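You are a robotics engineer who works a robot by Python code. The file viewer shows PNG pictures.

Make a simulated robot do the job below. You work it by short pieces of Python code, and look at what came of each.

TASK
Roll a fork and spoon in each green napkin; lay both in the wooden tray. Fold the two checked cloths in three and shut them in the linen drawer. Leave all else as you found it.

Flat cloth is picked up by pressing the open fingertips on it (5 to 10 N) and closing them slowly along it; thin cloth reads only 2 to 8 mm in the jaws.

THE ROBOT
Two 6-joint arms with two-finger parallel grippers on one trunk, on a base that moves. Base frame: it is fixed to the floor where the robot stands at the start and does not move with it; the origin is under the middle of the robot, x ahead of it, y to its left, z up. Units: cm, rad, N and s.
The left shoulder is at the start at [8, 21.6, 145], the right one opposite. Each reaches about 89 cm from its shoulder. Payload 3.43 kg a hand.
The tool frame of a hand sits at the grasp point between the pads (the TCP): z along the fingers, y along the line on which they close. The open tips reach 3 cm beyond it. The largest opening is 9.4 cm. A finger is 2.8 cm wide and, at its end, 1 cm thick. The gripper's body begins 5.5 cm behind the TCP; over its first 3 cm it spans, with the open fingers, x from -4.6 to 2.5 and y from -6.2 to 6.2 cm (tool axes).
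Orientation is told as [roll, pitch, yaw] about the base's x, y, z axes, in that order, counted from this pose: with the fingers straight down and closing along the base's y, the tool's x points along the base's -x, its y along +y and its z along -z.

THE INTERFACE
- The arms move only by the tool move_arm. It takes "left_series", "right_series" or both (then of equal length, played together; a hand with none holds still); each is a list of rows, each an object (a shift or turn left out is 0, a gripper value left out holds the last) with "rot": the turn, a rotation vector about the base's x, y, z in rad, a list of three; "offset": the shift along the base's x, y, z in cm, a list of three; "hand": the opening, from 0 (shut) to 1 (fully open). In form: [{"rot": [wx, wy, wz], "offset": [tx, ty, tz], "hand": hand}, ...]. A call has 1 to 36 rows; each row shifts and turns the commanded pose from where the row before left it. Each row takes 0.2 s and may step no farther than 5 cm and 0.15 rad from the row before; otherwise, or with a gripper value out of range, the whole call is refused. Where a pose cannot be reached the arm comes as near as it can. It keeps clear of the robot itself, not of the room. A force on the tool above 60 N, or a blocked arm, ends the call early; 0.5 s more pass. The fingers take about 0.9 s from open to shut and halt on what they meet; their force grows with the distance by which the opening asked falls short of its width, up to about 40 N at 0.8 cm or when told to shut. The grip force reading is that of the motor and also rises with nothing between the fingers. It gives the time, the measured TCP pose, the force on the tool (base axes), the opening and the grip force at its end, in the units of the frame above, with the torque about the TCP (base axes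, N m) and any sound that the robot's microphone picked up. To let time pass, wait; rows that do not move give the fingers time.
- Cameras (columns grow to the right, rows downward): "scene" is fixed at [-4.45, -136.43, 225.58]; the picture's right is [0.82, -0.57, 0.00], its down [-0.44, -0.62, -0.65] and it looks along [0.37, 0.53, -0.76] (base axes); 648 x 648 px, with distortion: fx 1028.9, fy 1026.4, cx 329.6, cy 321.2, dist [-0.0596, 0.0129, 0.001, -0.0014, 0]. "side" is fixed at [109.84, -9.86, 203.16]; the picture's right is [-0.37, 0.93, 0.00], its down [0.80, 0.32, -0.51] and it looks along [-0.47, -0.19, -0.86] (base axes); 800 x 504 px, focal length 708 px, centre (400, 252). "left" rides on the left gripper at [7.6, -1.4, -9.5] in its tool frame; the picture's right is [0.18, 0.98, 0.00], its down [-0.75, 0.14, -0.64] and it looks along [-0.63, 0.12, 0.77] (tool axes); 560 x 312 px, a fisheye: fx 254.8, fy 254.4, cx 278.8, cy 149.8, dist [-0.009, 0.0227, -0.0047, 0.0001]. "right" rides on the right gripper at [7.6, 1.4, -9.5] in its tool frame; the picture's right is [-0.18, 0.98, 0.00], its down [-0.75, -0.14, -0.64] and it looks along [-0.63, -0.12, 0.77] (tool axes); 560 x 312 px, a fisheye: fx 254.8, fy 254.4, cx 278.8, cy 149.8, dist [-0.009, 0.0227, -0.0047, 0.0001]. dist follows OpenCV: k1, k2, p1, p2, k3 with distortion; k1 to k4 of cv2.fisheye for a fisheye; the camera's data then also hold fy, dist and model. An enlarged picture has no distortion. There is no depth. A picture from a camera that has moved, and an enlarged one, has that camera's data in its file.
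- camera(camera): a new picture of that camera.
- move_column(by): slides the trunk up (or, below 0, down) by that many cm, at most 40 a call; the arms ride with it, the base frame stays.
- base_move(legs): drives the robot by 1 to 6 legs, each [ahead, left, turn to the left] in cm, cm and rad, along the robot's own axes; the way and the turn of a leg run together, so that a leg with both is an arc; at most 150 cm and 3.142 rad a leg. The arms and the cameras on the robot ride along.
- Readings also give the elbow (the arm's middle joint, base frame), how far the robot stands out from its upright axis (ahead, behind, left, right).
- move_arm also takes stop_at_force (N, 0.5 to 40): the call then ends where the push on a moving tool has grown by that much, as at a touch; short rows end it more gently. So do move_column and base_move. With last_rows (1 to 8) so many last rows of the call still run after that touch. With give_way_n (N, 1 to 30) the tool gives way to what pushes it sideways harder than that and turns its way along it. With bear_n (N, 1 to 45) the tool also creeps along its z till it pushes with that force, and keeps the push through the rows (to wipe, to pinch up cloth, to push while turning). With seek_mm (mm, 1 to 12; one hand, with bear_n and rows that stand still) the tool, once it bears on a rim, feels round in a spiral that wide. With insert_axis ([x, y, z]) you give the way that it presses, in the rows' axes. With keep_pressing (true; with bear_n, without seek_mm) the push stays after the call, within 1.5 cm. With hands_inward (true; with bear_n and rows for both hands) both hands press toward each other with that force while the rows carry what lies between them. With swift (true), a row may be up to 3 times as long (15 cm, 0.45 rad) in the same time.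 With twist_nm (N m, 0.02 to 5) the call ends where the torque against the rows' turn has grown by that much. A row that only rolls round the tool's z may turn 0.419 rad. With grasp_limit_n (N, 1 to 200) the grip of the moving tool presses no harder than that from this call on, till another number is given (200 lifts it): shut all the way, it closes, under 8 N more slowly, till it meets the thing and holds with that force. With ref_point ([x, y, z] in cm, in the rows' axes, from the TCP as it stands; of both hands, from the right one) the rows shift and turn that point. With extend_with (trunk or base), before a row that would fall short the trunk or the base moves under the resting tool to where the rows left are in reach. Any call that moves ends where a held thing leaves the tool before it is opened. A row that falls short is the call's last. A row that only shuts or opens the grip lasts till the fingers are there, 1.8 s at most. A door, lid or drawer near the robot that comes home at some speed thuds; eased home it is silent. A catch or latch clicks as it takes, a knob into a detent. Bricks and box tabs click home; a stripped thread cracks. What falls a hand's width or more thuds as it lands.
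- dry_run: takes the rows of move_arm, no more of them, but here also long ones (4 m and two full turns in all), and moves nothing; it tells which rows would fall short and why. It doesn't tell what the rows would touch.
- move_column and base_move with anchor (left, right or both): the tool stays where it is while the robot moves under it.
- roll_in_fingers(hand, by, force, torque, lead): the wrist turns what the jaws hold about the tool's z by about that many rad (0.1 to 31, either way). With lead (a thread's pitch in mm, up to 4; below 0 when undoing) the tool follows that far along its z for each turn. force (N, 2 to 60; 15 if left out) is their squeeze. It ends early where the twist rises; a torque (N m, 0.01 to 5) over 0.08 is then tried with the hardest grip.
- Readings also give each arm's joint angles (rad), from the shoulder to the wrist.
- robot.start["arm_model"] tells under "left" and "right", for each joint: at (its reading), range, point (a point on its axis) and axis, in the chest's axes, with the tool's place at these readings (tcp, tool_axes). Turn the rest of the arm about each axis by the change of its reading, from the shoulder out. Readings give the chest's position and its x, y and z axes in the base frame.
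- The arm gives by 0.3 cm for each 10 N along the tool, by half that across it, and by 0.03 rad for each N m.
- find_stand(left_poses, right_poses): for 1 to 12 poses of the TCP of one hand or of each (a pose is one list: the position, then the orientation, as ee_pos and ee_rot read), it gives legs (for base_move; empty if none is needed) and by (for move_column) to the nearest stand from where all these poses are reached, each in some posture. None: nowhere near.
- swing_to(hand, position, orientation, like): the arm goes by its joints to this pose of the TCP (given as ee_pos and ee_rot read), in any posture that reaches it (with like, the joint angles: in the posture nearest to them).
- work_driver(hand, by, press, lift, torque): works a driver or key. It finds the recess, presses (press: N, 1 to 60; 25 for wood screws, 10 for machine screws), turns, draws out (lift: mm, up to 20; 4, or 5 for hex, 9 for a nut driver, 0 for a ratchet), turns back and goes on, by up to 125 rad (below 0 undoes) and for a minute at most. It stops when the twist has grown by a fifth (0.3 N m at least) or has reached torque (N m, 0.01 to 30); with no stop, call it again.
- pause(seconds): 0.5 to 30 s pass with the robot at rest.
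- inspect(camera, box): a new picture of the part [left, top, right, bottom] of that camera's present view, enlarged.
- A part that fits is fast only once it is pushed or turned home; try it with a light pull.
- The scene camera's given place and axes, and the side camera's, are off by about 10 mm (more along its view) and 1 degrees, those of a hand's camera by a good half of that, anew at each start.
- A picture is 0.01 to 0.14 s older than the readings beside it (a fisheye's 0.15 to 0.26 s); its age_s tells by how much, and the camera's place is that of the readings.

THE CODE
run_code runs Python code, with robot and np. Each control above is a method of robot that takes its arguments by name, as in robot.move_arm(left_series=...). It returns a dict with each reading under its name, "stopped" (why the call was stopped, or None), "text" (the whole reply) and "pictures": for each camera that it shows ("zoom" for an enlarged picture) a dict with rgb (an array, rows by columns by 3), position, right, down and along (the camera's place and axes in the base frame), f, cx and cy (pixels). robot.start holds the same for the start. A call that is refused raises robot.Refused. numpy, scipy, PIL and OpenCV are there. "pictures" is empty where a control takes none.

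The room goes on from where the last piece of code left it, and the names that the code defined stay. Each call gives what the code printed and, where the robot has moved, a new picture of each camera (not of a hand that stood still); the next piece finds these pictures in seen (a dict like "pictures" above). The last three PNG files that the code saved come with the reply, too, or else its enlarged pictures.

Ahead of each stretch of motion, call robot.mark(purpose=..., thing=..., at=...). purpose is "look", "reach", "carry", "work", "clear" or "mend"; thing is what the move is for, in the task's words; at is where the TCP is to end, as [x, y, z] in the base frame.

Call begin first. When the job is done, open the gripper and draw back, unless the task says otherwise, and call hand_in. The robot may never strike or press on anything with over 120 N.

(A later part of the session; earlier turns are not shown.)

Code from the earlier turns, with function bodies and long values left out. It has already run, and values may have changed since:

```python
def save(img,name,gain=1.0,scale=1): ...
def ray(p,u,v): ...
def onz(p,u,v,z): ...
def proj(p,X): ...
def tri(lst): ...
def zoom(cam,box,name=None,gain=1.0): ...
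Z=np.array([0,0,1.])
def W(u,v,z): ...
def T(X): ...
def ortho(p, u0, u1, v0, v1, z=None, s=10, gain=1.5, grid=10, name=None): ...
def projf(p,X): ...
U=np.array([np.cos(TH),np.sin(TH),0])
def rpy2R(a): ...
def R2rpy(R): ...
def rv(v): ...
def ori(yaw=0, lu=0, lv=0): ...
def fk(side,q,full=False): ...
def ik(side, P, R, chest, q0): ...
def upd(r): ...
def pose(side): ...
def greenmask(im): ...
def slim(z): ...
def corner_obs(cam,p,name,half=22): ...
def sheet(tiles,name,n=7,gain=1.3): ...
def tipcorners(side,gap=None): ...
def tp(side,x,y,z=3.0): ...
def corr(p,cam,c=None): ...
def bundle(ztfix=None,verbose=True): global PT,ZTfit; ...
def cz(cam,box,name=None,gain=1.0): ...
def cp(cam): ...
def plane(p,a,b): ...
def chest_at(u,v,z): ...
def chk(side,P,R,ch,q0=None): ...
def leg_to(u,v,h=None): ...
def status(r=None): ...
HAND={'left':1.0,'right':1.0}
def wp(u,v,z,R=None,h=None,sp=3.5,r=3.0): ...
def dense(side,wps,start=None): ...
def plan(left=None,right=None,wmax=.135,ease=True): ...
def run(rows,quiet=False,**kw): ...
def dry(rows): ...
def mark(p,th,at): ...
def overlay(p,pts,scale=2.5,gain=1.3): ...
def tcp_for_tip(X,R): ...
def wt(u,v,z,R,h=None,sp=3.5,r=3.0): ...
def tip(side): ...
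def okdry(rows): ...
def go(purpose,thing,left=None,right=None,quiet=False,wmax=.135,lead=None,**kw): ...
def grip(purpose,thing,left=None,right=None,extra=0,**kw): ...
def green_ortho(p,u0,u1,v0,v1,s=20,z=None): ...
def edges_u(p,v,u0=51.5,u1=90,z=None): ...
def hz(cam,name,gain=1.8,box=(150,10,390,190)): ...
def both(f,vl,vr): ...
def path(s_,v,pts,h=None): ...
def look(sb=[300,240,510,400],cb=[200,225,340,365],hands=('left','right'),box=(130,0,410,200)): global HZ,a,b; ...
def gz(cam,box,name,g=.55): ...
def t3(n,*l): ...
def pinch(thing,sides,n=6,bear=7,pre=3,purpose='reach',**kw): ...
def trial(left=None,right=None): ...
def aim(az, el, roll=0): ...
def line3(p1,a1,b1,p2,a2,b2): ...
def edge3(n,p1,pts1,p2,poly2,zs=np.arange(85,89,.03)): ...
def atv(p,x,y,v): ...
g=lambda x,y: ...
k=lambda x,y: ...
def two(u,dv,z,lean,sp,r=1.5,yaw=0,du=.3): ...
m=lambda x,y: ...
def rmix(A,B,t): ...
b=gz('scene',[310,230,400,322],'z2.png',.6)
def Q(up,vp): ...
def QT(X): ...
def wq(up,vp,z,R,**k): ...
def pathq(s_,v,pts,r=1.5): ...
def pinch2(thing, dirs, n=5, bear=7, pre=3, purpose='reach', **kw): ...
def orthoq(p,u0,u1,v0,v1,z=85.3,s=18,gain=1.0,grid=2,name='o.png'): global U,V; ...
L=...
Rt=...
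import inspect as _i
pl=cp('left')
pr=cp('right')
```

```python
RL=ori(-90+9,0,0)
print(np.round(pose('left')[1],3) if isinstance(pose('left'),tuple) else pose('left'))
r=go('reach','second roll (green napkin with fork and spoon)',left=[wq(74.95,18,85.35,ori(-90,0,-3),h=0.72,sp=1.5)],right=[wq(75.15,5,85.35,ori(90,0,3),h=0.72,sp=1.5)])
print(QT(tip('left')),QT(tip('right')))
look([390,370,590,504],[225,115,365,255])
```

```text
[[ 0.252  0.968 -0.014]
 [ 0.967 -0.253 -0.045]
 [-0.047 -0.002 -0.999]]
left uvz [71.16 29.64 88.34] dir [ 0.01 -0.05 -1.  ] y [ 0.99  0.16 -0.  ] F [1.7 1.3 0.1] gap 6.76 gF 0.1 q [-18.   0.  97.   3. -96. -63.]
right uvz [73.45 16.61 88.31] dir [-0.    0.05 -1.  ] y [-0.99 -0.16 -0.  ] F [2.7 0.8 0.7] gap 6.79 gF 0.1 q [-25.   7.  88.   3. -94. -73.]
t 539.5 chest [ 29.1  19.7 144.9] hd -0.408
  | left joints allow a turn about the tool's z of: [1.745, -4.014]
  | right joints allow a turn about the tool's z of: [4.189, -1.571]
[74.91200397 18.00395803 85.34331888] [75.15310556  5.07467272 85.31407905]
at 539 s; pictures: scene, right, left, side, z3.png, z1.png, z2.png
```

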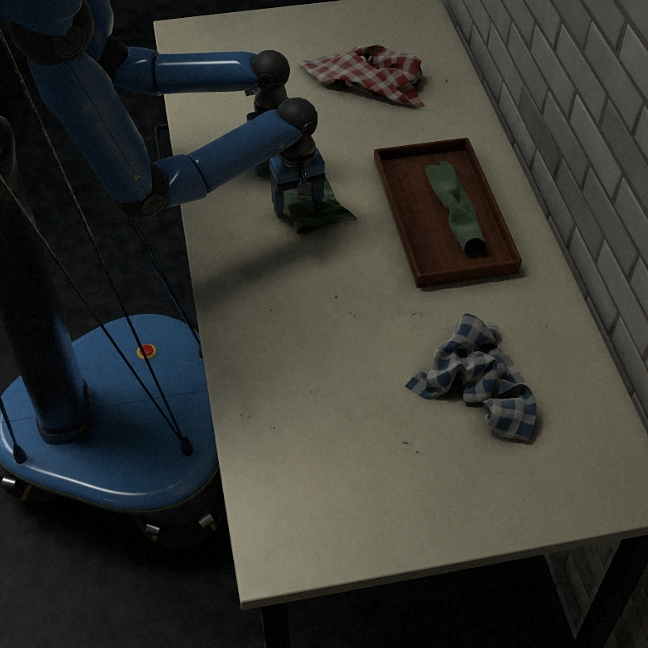

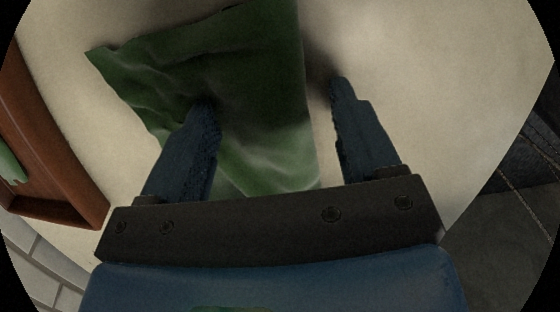

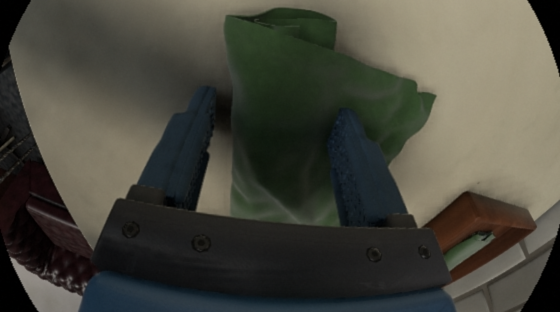

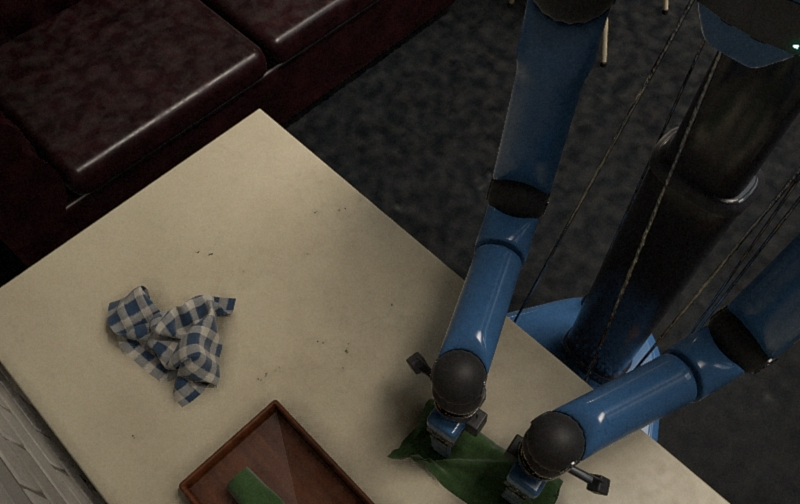

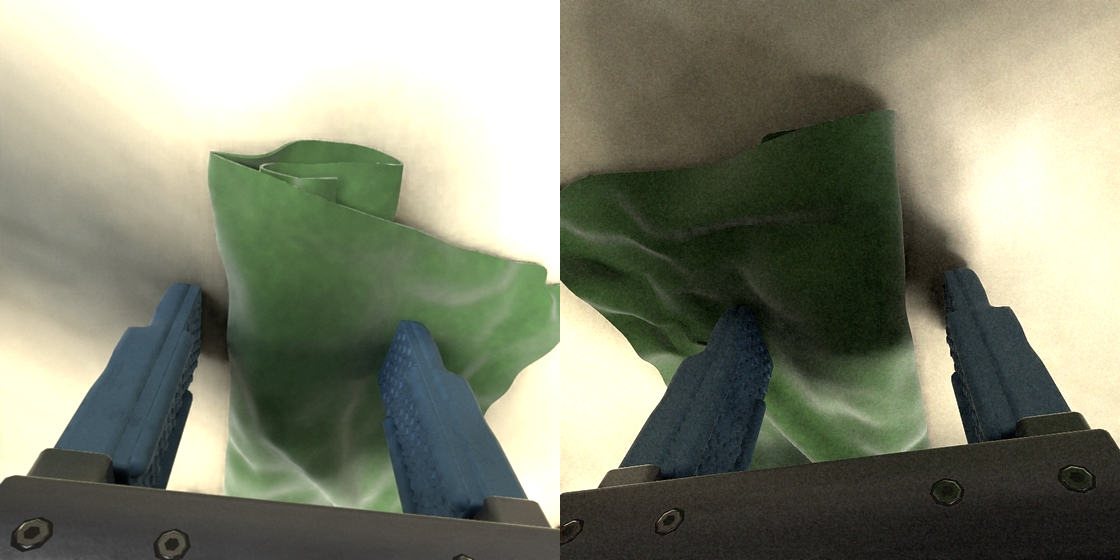

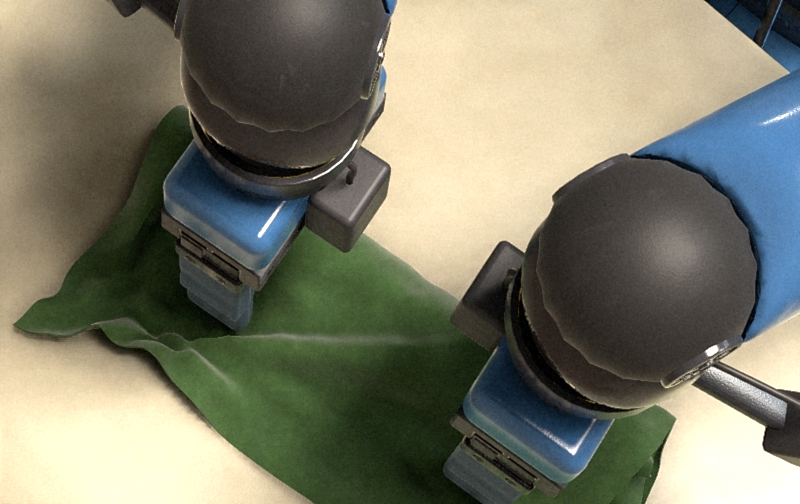

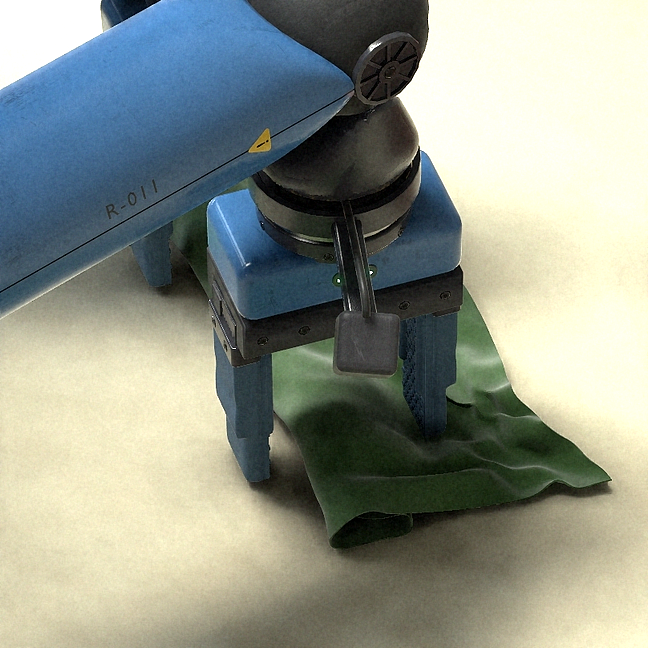

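```python
mark('reach','second roll (green napkin with fork and spoon)',pose('left')[0])
hs=[0.64,0.57,0.50,0.44,0.38,0.32,0.26,0.2,0.1,0.0]
rows=[{'hand':h} for h in hs]+[{'hand':0.0}]*2
r=upd(robot.move_arm(left_series=rows,right_series=rows,grasp_limit_n=15))
HAND['left']=0;HAND['right']=0
status()
look([390,370,590,504],[225,115,365,255])
```

```text
left uvz [71.13 29.56 88.4 ] dir [ 0.   -0.05 -1.  ] y [ 0.99  0.16 -0.  ] F [ 1.4 -0.4  2.6] gap 1.66 gF 12.6 q [-18.   0.  97.   3. -96. -63.]
right uvz [73.41 16.61 88.41] dir [-0.01  0.06 -1.  ] y [-0.99 -0.15 -0.  ] F [2.7 0.2 0.4] gap 1.15 gF 13.0 q [-25.   7.  88.   3. -94. -73.]
t 547.6 chest [ 29.1  19.7 144.9] hd -0.408
at 548 s; pictures: scene, right, left, side, z3.png, z1.png, z2.png
```

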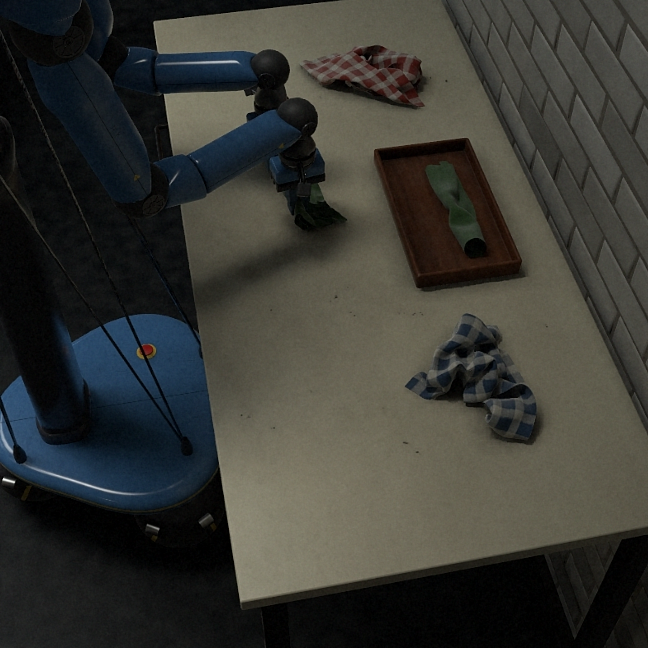

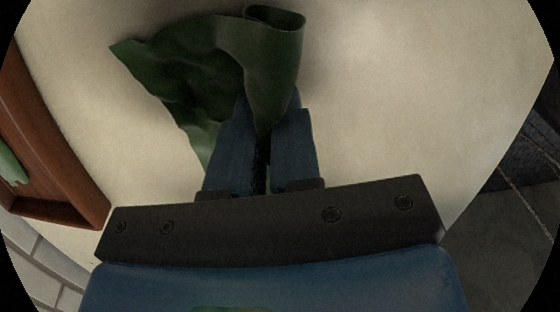

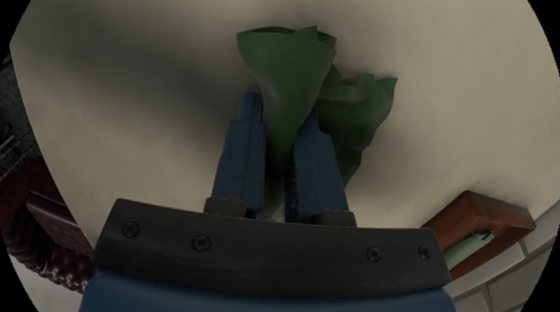

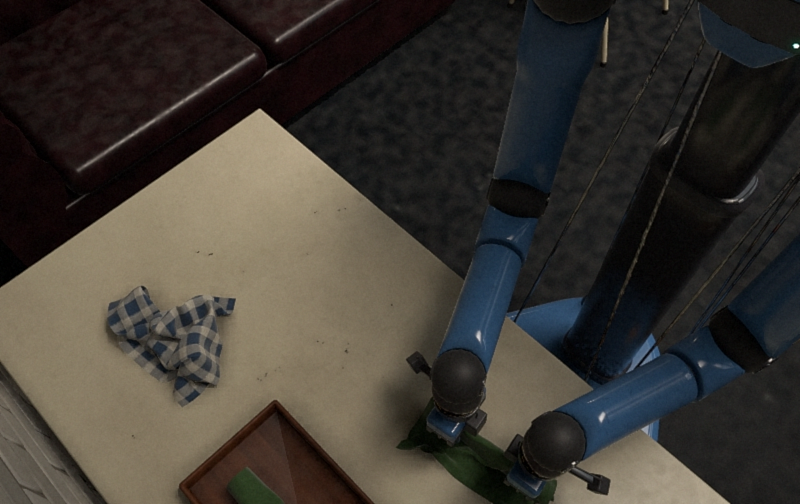

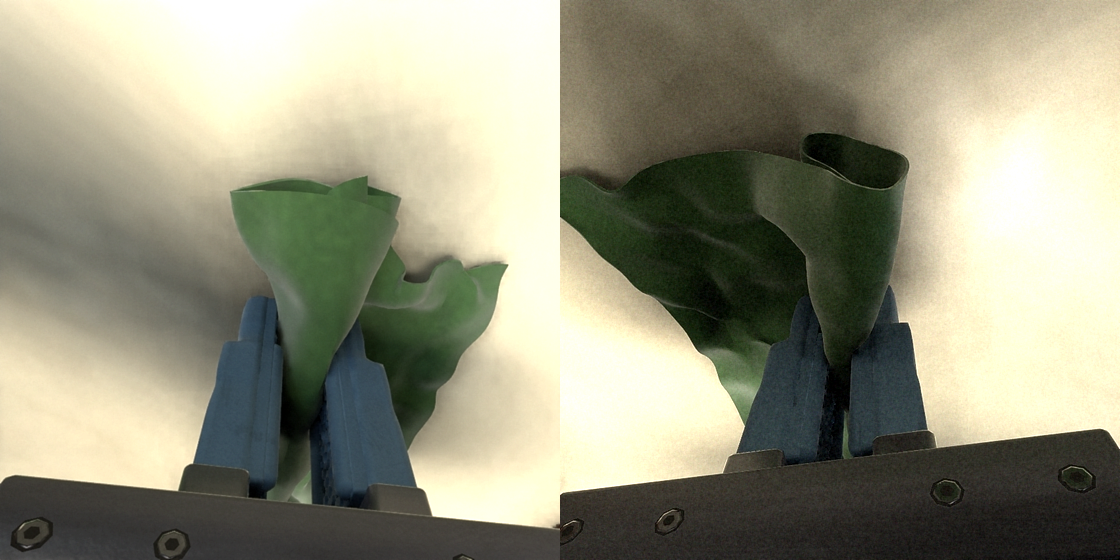

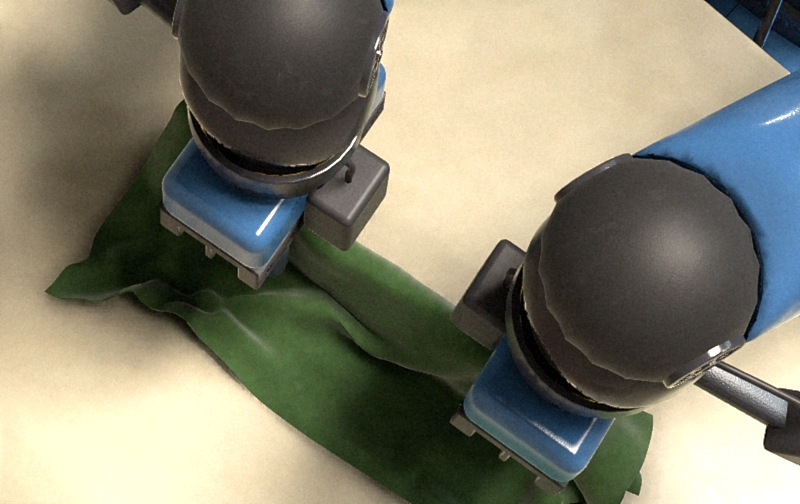

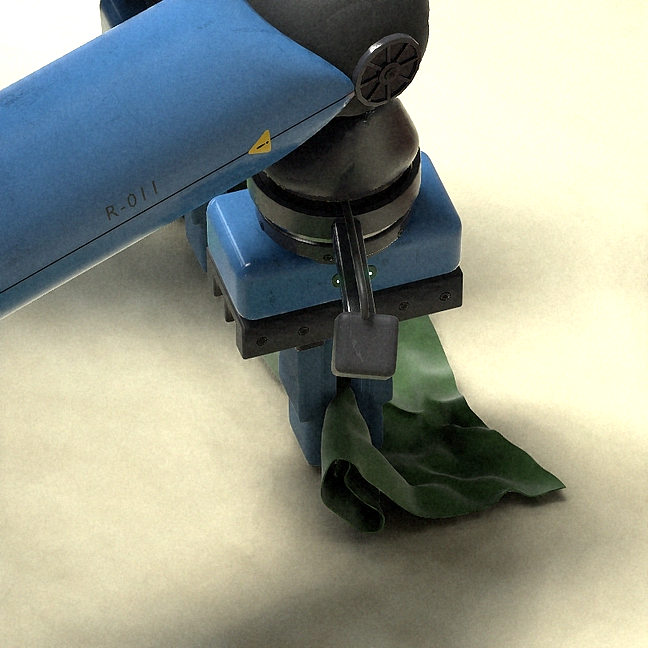

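```python
tl=tip('left');tr=tip('right');print(tl,tr,np.linalg.norm(tl-tr))
c=(tl+tr)/2; d=np.linalg.norm(tl-tr)/2
r=go('carry','second roll (green napkin with fork and spoon)',
  left=[wq(74.95,18,87.5,ori(-90,0,-3),sp=0.8,r=1.0),wt(c[0]+3,c[1]+d-1.5,93.0,ori(-90,0,-3),sp=1.2)],
  right=[wq(75.15,5,87.5,ori(90,0,3),sp=0.8,r=1.0),wt(c[0]+3,c[1]-d-1.5,93.0,ori(90,0,3),sp=1.2)])
print(tip('left'),tip('right'))
look([380,340,600,504],[235,105,375,255])
```

```text
[71.14015811 29.40043364 85.4043969 ] [73.38932508 16.77325353 85.41471625] 12.825932175179464
left uvz [75.26 28.16 95.91] dir [-0.   -0.05 -1.  ] y [ 1.  0. -0.] F [-1.2 -0.7  0.8] gap 1.66 gF 12.5 q [ -18.    8.  101.    3. -108.  -72.]
right uvz [75.37 15.02 95.93] dir [ 0.    0.05 -1.  ] y [-1.  0. -0.] F [ 2.7  1.2 -3. ] gap 1.08 gF 16.4 q [ -22.   10.   98.    3. -107.  -67.]
t 550.0 chest [ 29.1  19.7 144.9] hd -0.408
  | left joints allow a turn about the tool's z of: [1.745, -4.189]
  | right joints allow a turn about the tool's z of: [4.189, -1.745]
[75.25036414 28.01147896 92.91390665] [75.3747173  15.1740538  92.93390665]
at 552 s; pictures: scene, right, left, side, z3.png, z1.png, z2.png
```

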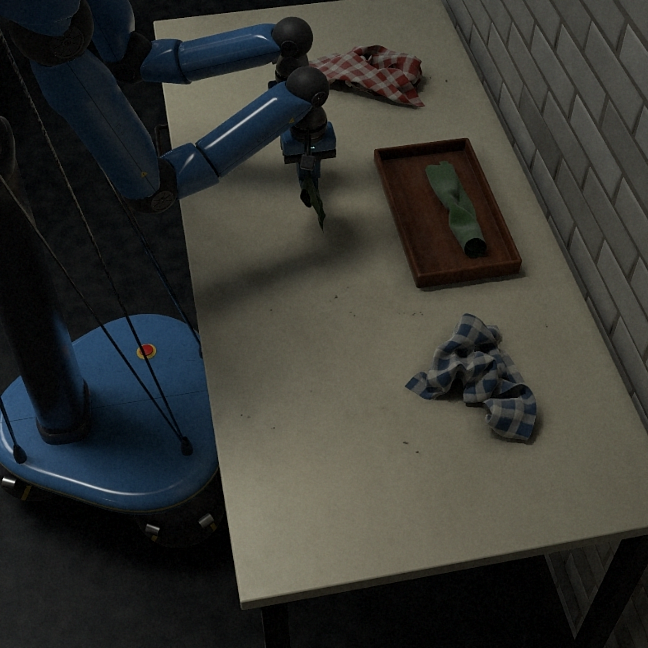

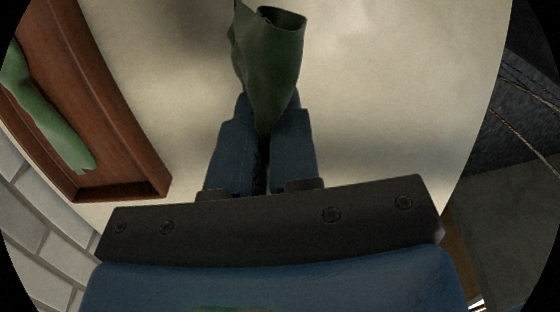

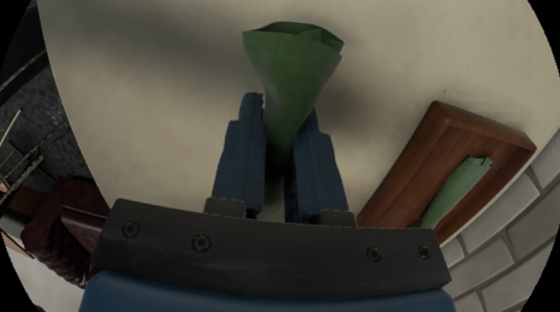

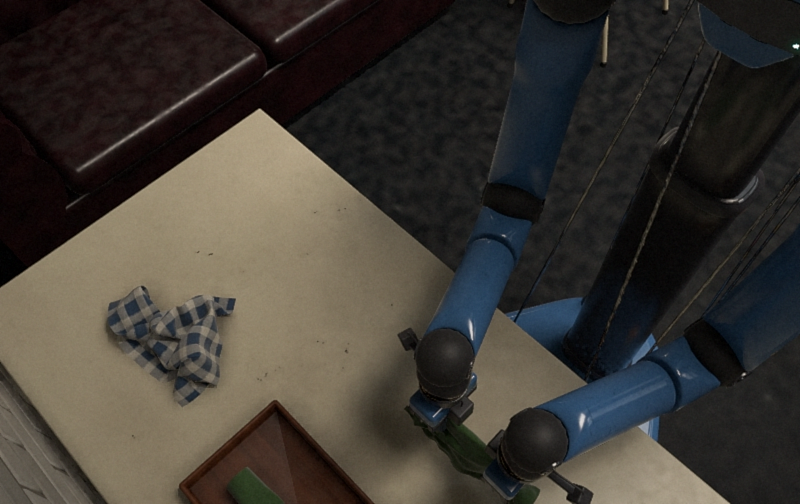

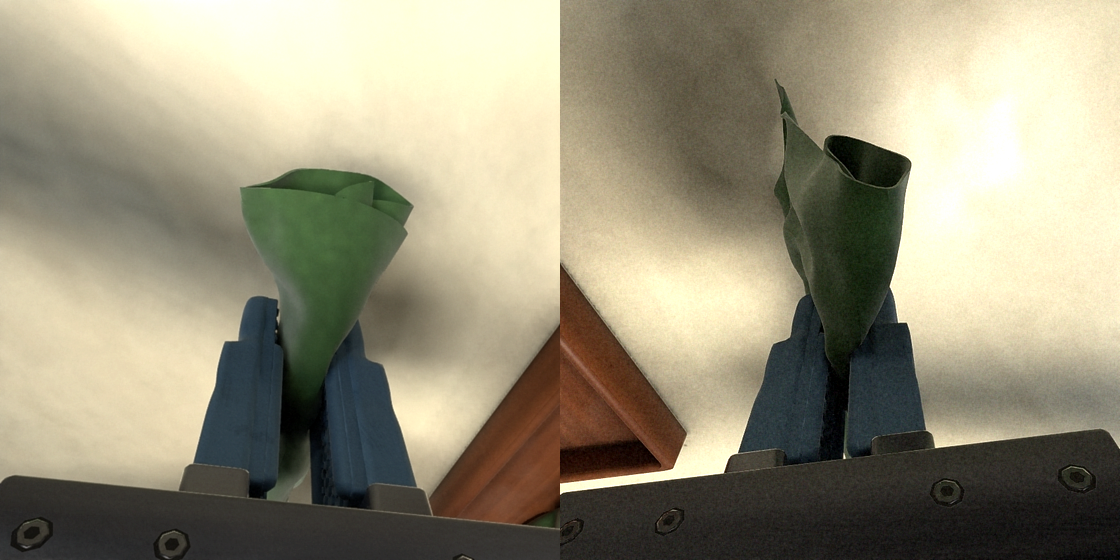

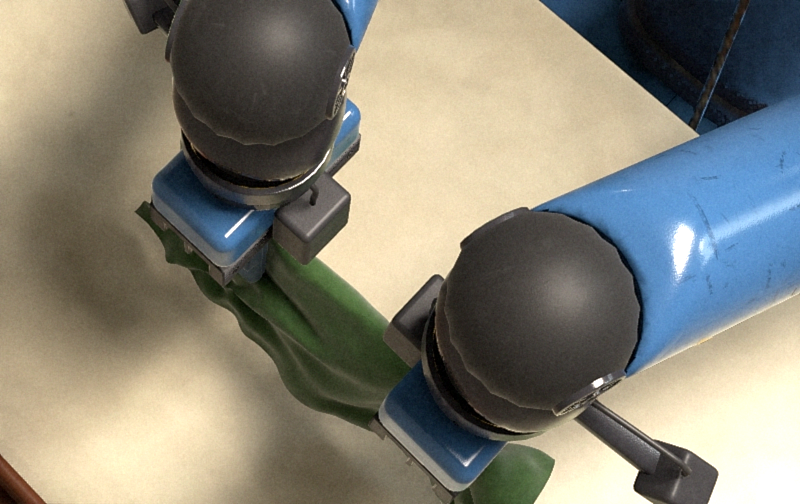

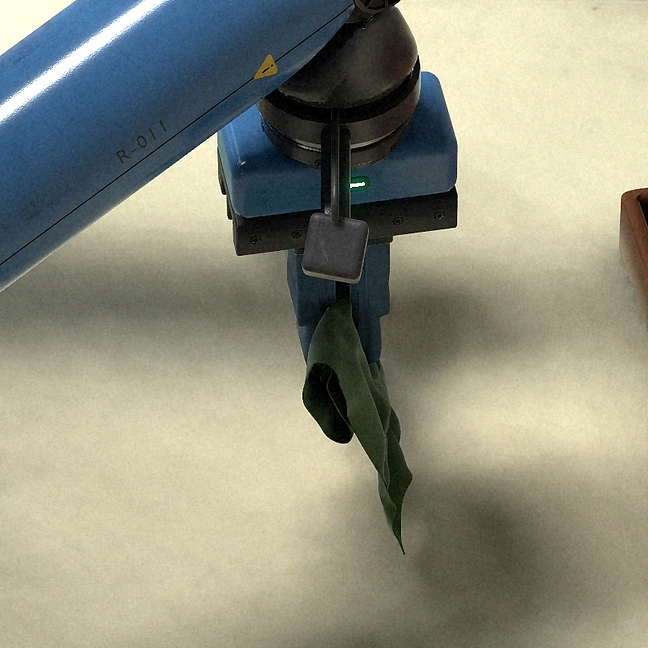

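```python
p=cz('scene',[365,120,535,295],'t1.png',1.6)
o=ortho(p,86,114,-12,32,z=87,s=18,gain=1.8,grid=2,name='o1.png')
print(t3('tail corner',(b,404,553),(HZ['right'],777-560,80)))
```

```text
tail corner [76.9  8.2 86.5] [0.04, 0.04]
[76.91302779  8.18583337 86.48729206]
at 555 s; pictures: t1.png, o1.png
```

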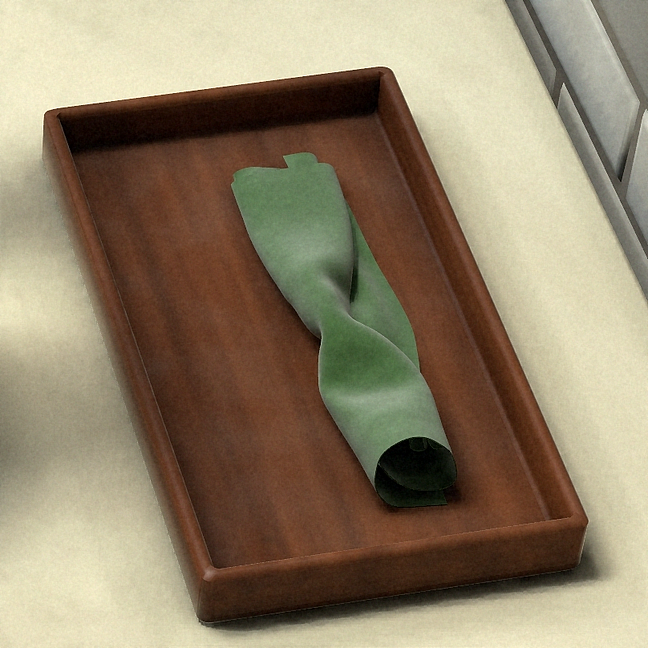

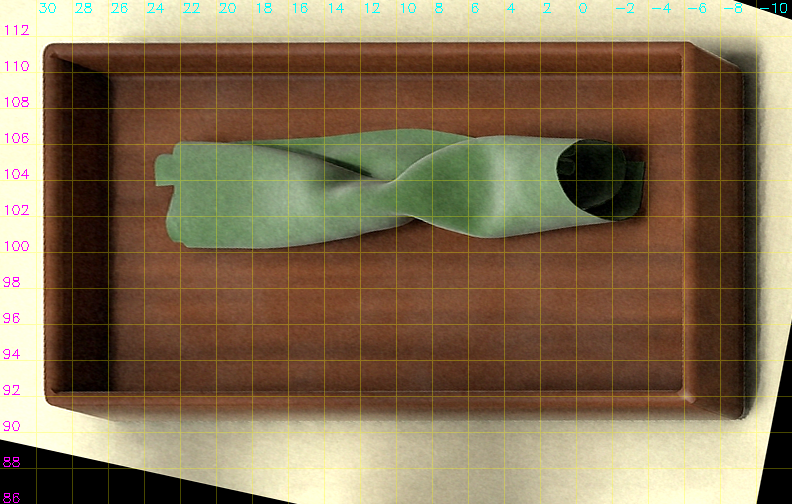

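```python
mark('carry','second roll (green napkin with fork and spoon)',W(98.2,10.3,90))
r=upd(robot.base_move(legs=[leg_to(30.3,10.3)]))
print(r['stopped']); status()
d=np.linalg.norm(tip('left')-tip('right'))/2
pts=[(84,92.0,0,2.5),(90.5,90.3,0,1.5),(94.3,89.7,6,1.0),(97.0,88.3,20,0.8)]
L=[wt(u,10.3+d,z,ori(-90,l,-3),sp=s,r=1.5) for u,z,l,s in pts]
Rr=[wt(u,10.3-d,z,ori(90,l,3),sp=s,r=1.5) for u,z,l,s in pts]
r=go('carry','second roll (green napkin with fork and spoon)',left=L,right=Rr)
print(tip('left'),tip('right'))
look([190,370,410,504],[345,130,505,290])
```

```text
None
left uvz [76.55 18.47 95.91] dir [-0.   -0.05 -1.  ] y [ 1. -0. -0.] F [ 0.  -1.1  0.8] gap 1.66 gF 12.0 q [ -18.    8.  101.    3. -108.  -72.]
right uvz [76.62  5.33 95.9 ] dir [ 0.    0.05 -1.  ] y [-1.  0. -0.] F [ 2.7  1.8 -0.2] gap 1.08 gF 17.0 q [ -22.   10.   98.    3. -107.  -67.]
t 559.2 chest [ 30.4  10.1 144.9] hd -0.415
left uvz [95.93 17.02 91.08] dir [ 0.34 -0.05 -0.94] y [0.94 0.01 0.34] F [-1.2  2.3  0.1] gap 1.61 gF 12.6 q [-15.  29.  59.  -2. -68. -74.]
right uvz [95.97  3.88 91.18] dir [ 0.34  0.05 -0.94] y [-0.94  0.01 -0.34] F [ 2.7 -0.4  2.3] gap 1.06 gF 15.9 q [-16.  29.  59.  -3. -68. -74.]
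t 563.5 chest [ 30.4  10.3 144.9] hd -0.415
  | left joints allow a turn about the tool's z of: [1.571, -4.189]
  | right joints allow a turn about the tool's z of: [4.189, -1.571]
[96.94598695 16.86420698 88.26262186] [97.00302721  4.03286737 88.3662932 ]
at 564 s; pictures: scene, right, left, side, z3.png, z1.png, z2.png
```

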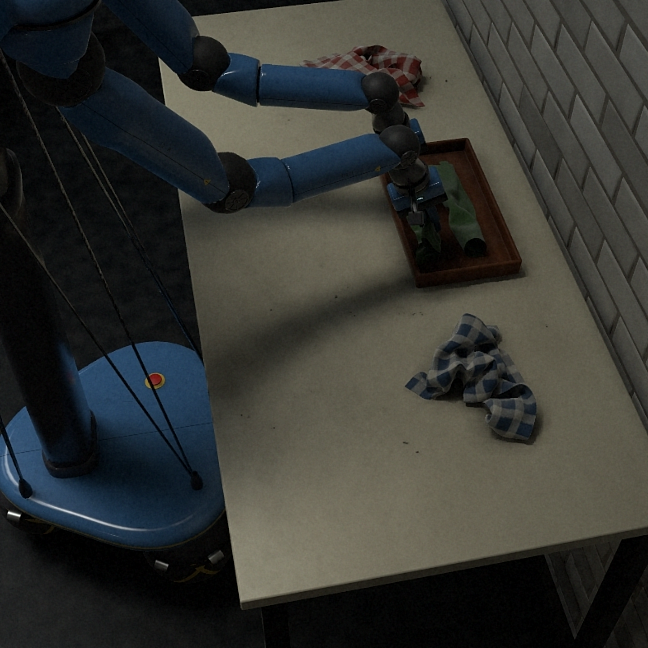

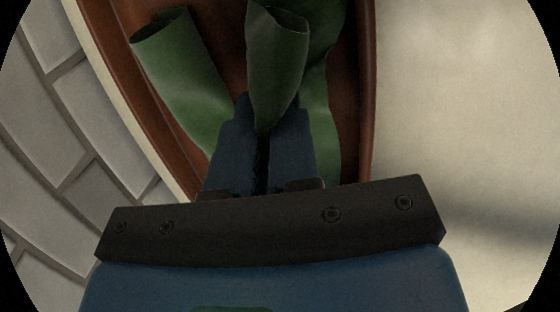

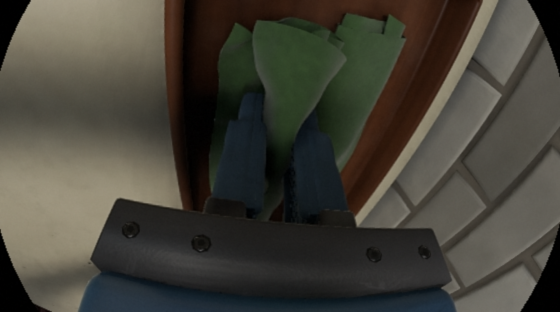

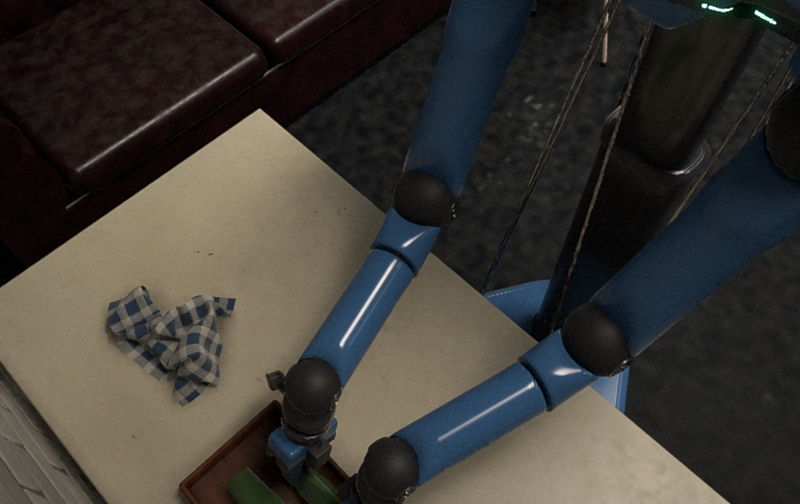

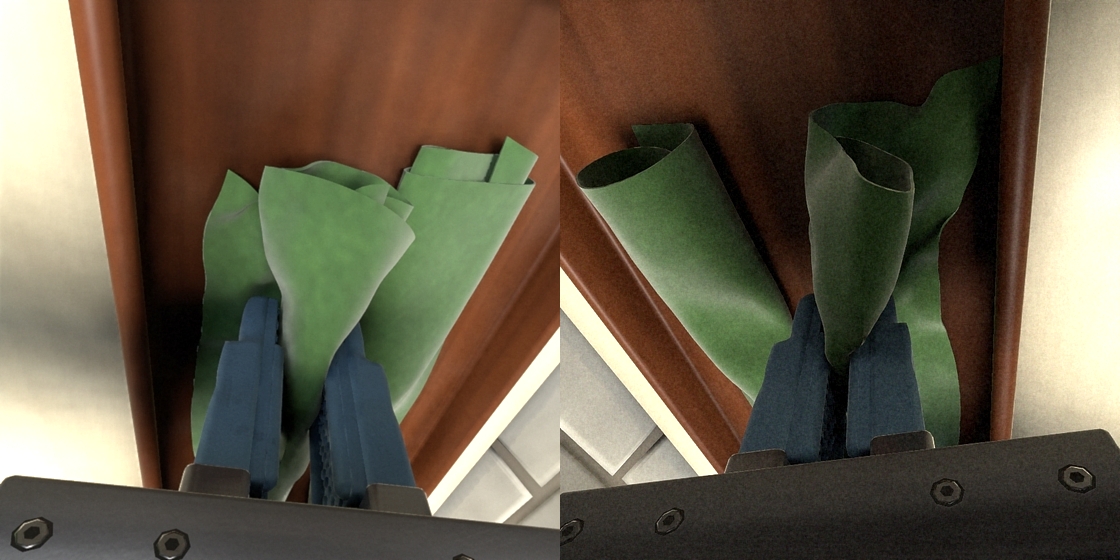

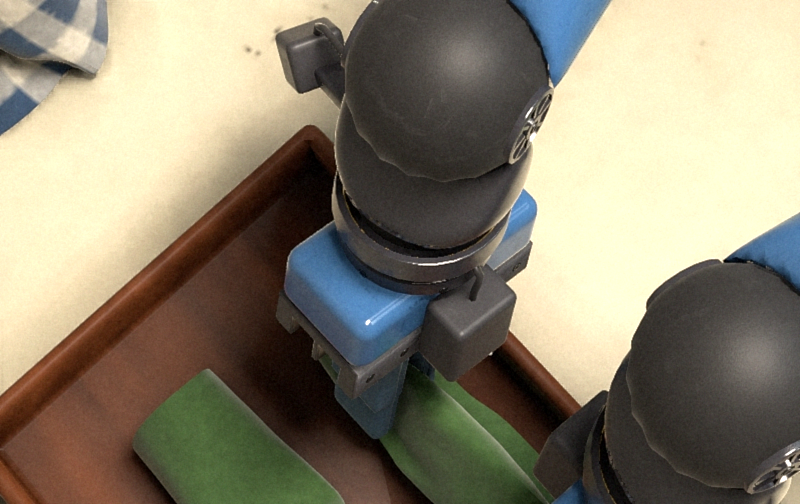

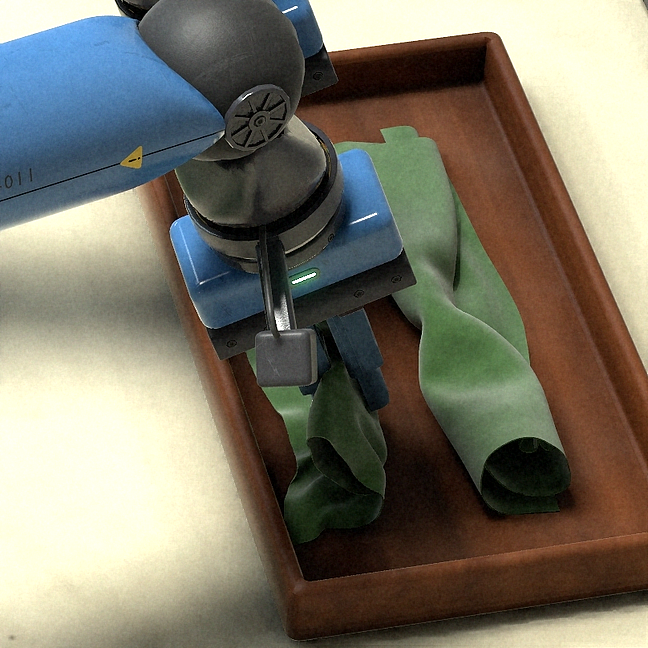

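```python
pts=[(98.0,87.6,30,0.6),(98.4,87.3,36,0.5)]
L=[wt(u,10.3+d,z,ori(-90,l,-3),sp=s,r=0.5) for u,z,l,s in pts]
Rr=[wt(u,10.3-d,z-0.15,ori(90,l,3),sp=s,r=0.5) for u,z,l,s in pts]
r=go('carry','second roll (green napkin with fork and spoon)',left=L,right=Rr)
print(tip('left'),tip('right'))
look([190,370,410,504],[345,130,505,290])
```

```text
left uvz [96.6  16.84 89.76] dir [ 0.58 -0.05 -0.81] y [0.81 0.01 0.58] F [-2.1 -0.5 -0.5] gap 1.63 gF 12.6 q [-17.  22.  63.  -9. -50. -69.]
right uvz [96.62  3.75 89.58] dir [ 0.59  0.05 -0.81] y [-0.81  0.02 -0.59] F [2.  1.6 2.6] gap 1.06 gF 15.8 q [-17.  22.  63.  -9. -49. -69.]
t 565.0 chest [ 30.4  10.3 145. ] hd -0.415
  | left joints allow a turn about the tool's z of: [1.745, -4.189]
  | right joints allow a turn about the tool's z of: [4.189, -1.745]
[98.35229034 16.69620375 87.32979727] [98.39063843  3.90314403 87.16272903]
at 565 s; pictures: scene, right, left, side, z3.png, z1.png, z2.png
```

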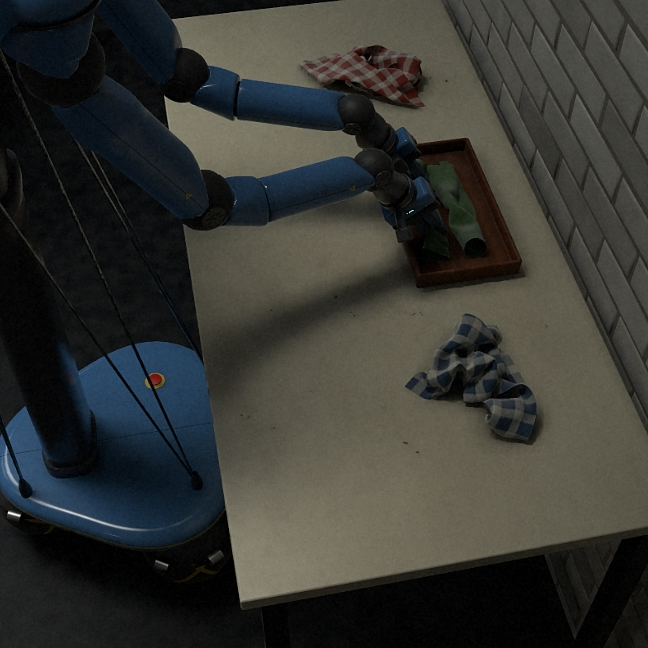

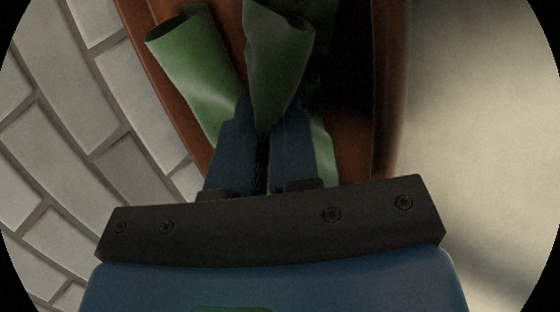

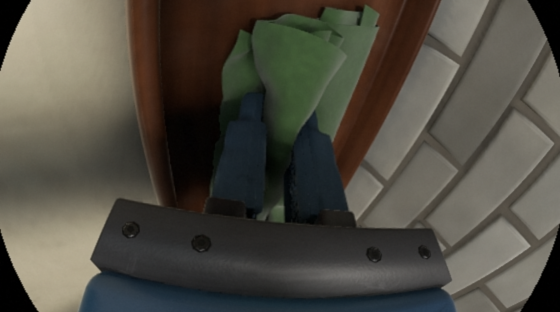

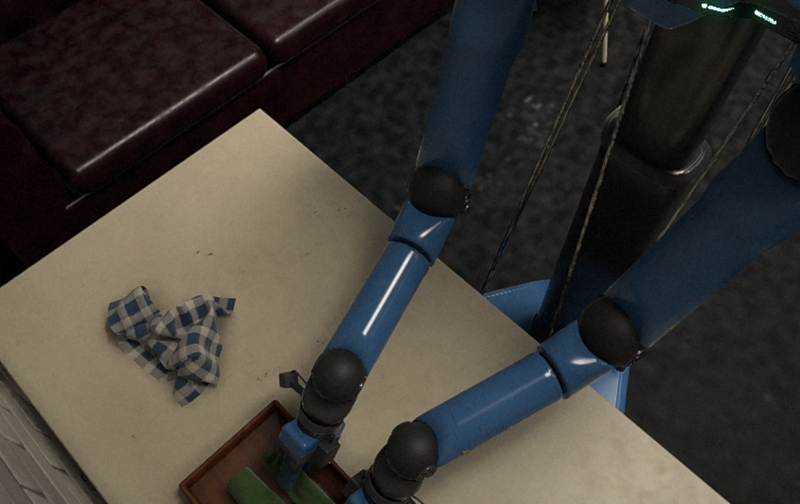

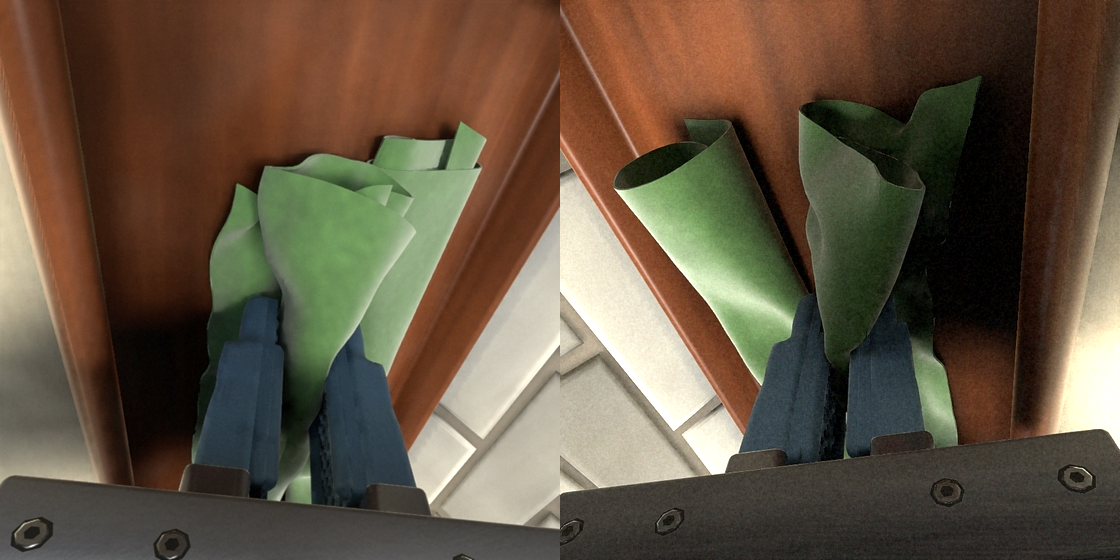

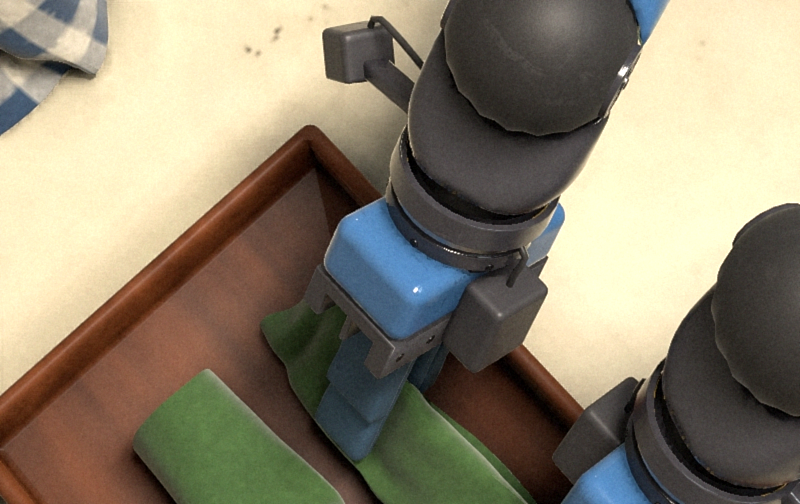

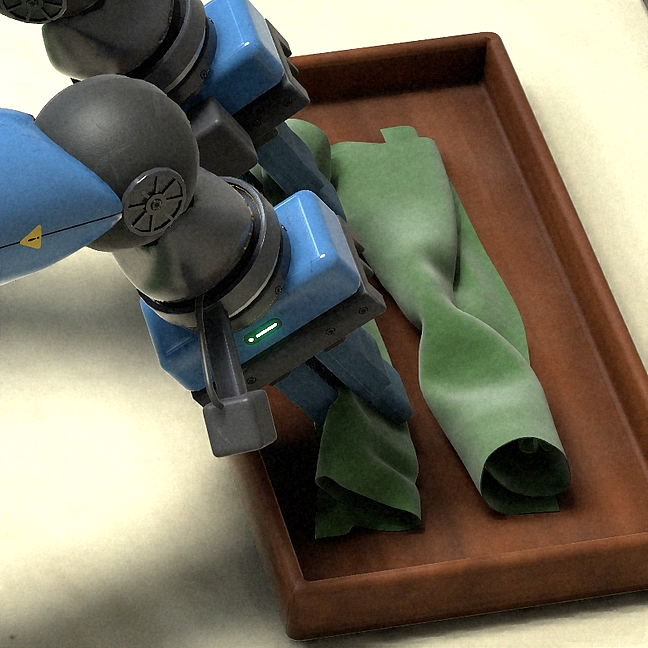

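```python
mark('clear','second roll (green napkin with fork and spoon)',W(90,10.3,99))
yv=U*0.81+Z*0.59
def rowsf(g0):
    rows=[{'hand':g0/9.4}]
    for k in range(1,5):
        rows.append({'offset':list(yv*0.22),'hand':(g0+0.45*k)/9.4})
    rows+= [{'offset':[0,0,0]}]*2
    dv=-U*0.72+Z*0.69
    for s in (0.3,0.5,0.6,0.7,0.7,0.7,0.8,0.8,1.0,1.2):
        rows.append({'offset':list(dv*s)})
    dv=-U*0.5+Z*0.87
    for s in (1.6,2,1.2):
        rows.append({'offset':list(dv*s)})
    return rows
rl,rr=rowsf(1.63),rowsf(1.2)
r=upd(robot.move_arm(left_series=rl,right_series=rr,grasp_limit_n=200))
HAND['left']=(1.63+1.8)/9.4;HAND['right']=3.0/9.4
print(r['stopped']);status();print(tip('left'),tip('right'))
look([190,370,410,504],[345,130,505,290])
```

```text
None
left uvz [89.64 16.89 99.44] dir [ 0.59 -0.05 -0.8 ] y [0.81 0.02 0.59] F [-0.4  0.7  0.7] gap 3.43 gF 0.1 q [-20.  10.  97. -10. -72. -70.]
right uvz [89.64  3.67 99.26] dir [ 0.59  0.05 -0.81] y [-0.81  0.02 -0.59] F [1.4 1.5 0.4] gap 2.97 gF 0.0 q [-19.  10.  97.  -9. -72. -70.]
t 569.8 chest [ 30.4  10.3 144.9] hd -0.415
[91.41841362 16.74827484 97.02567566] [91.40076381  3.81849559 96.8391941 ]
at 570 s; pictures: scene, right, left, side, z3.png, z1.png, z2.png
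```

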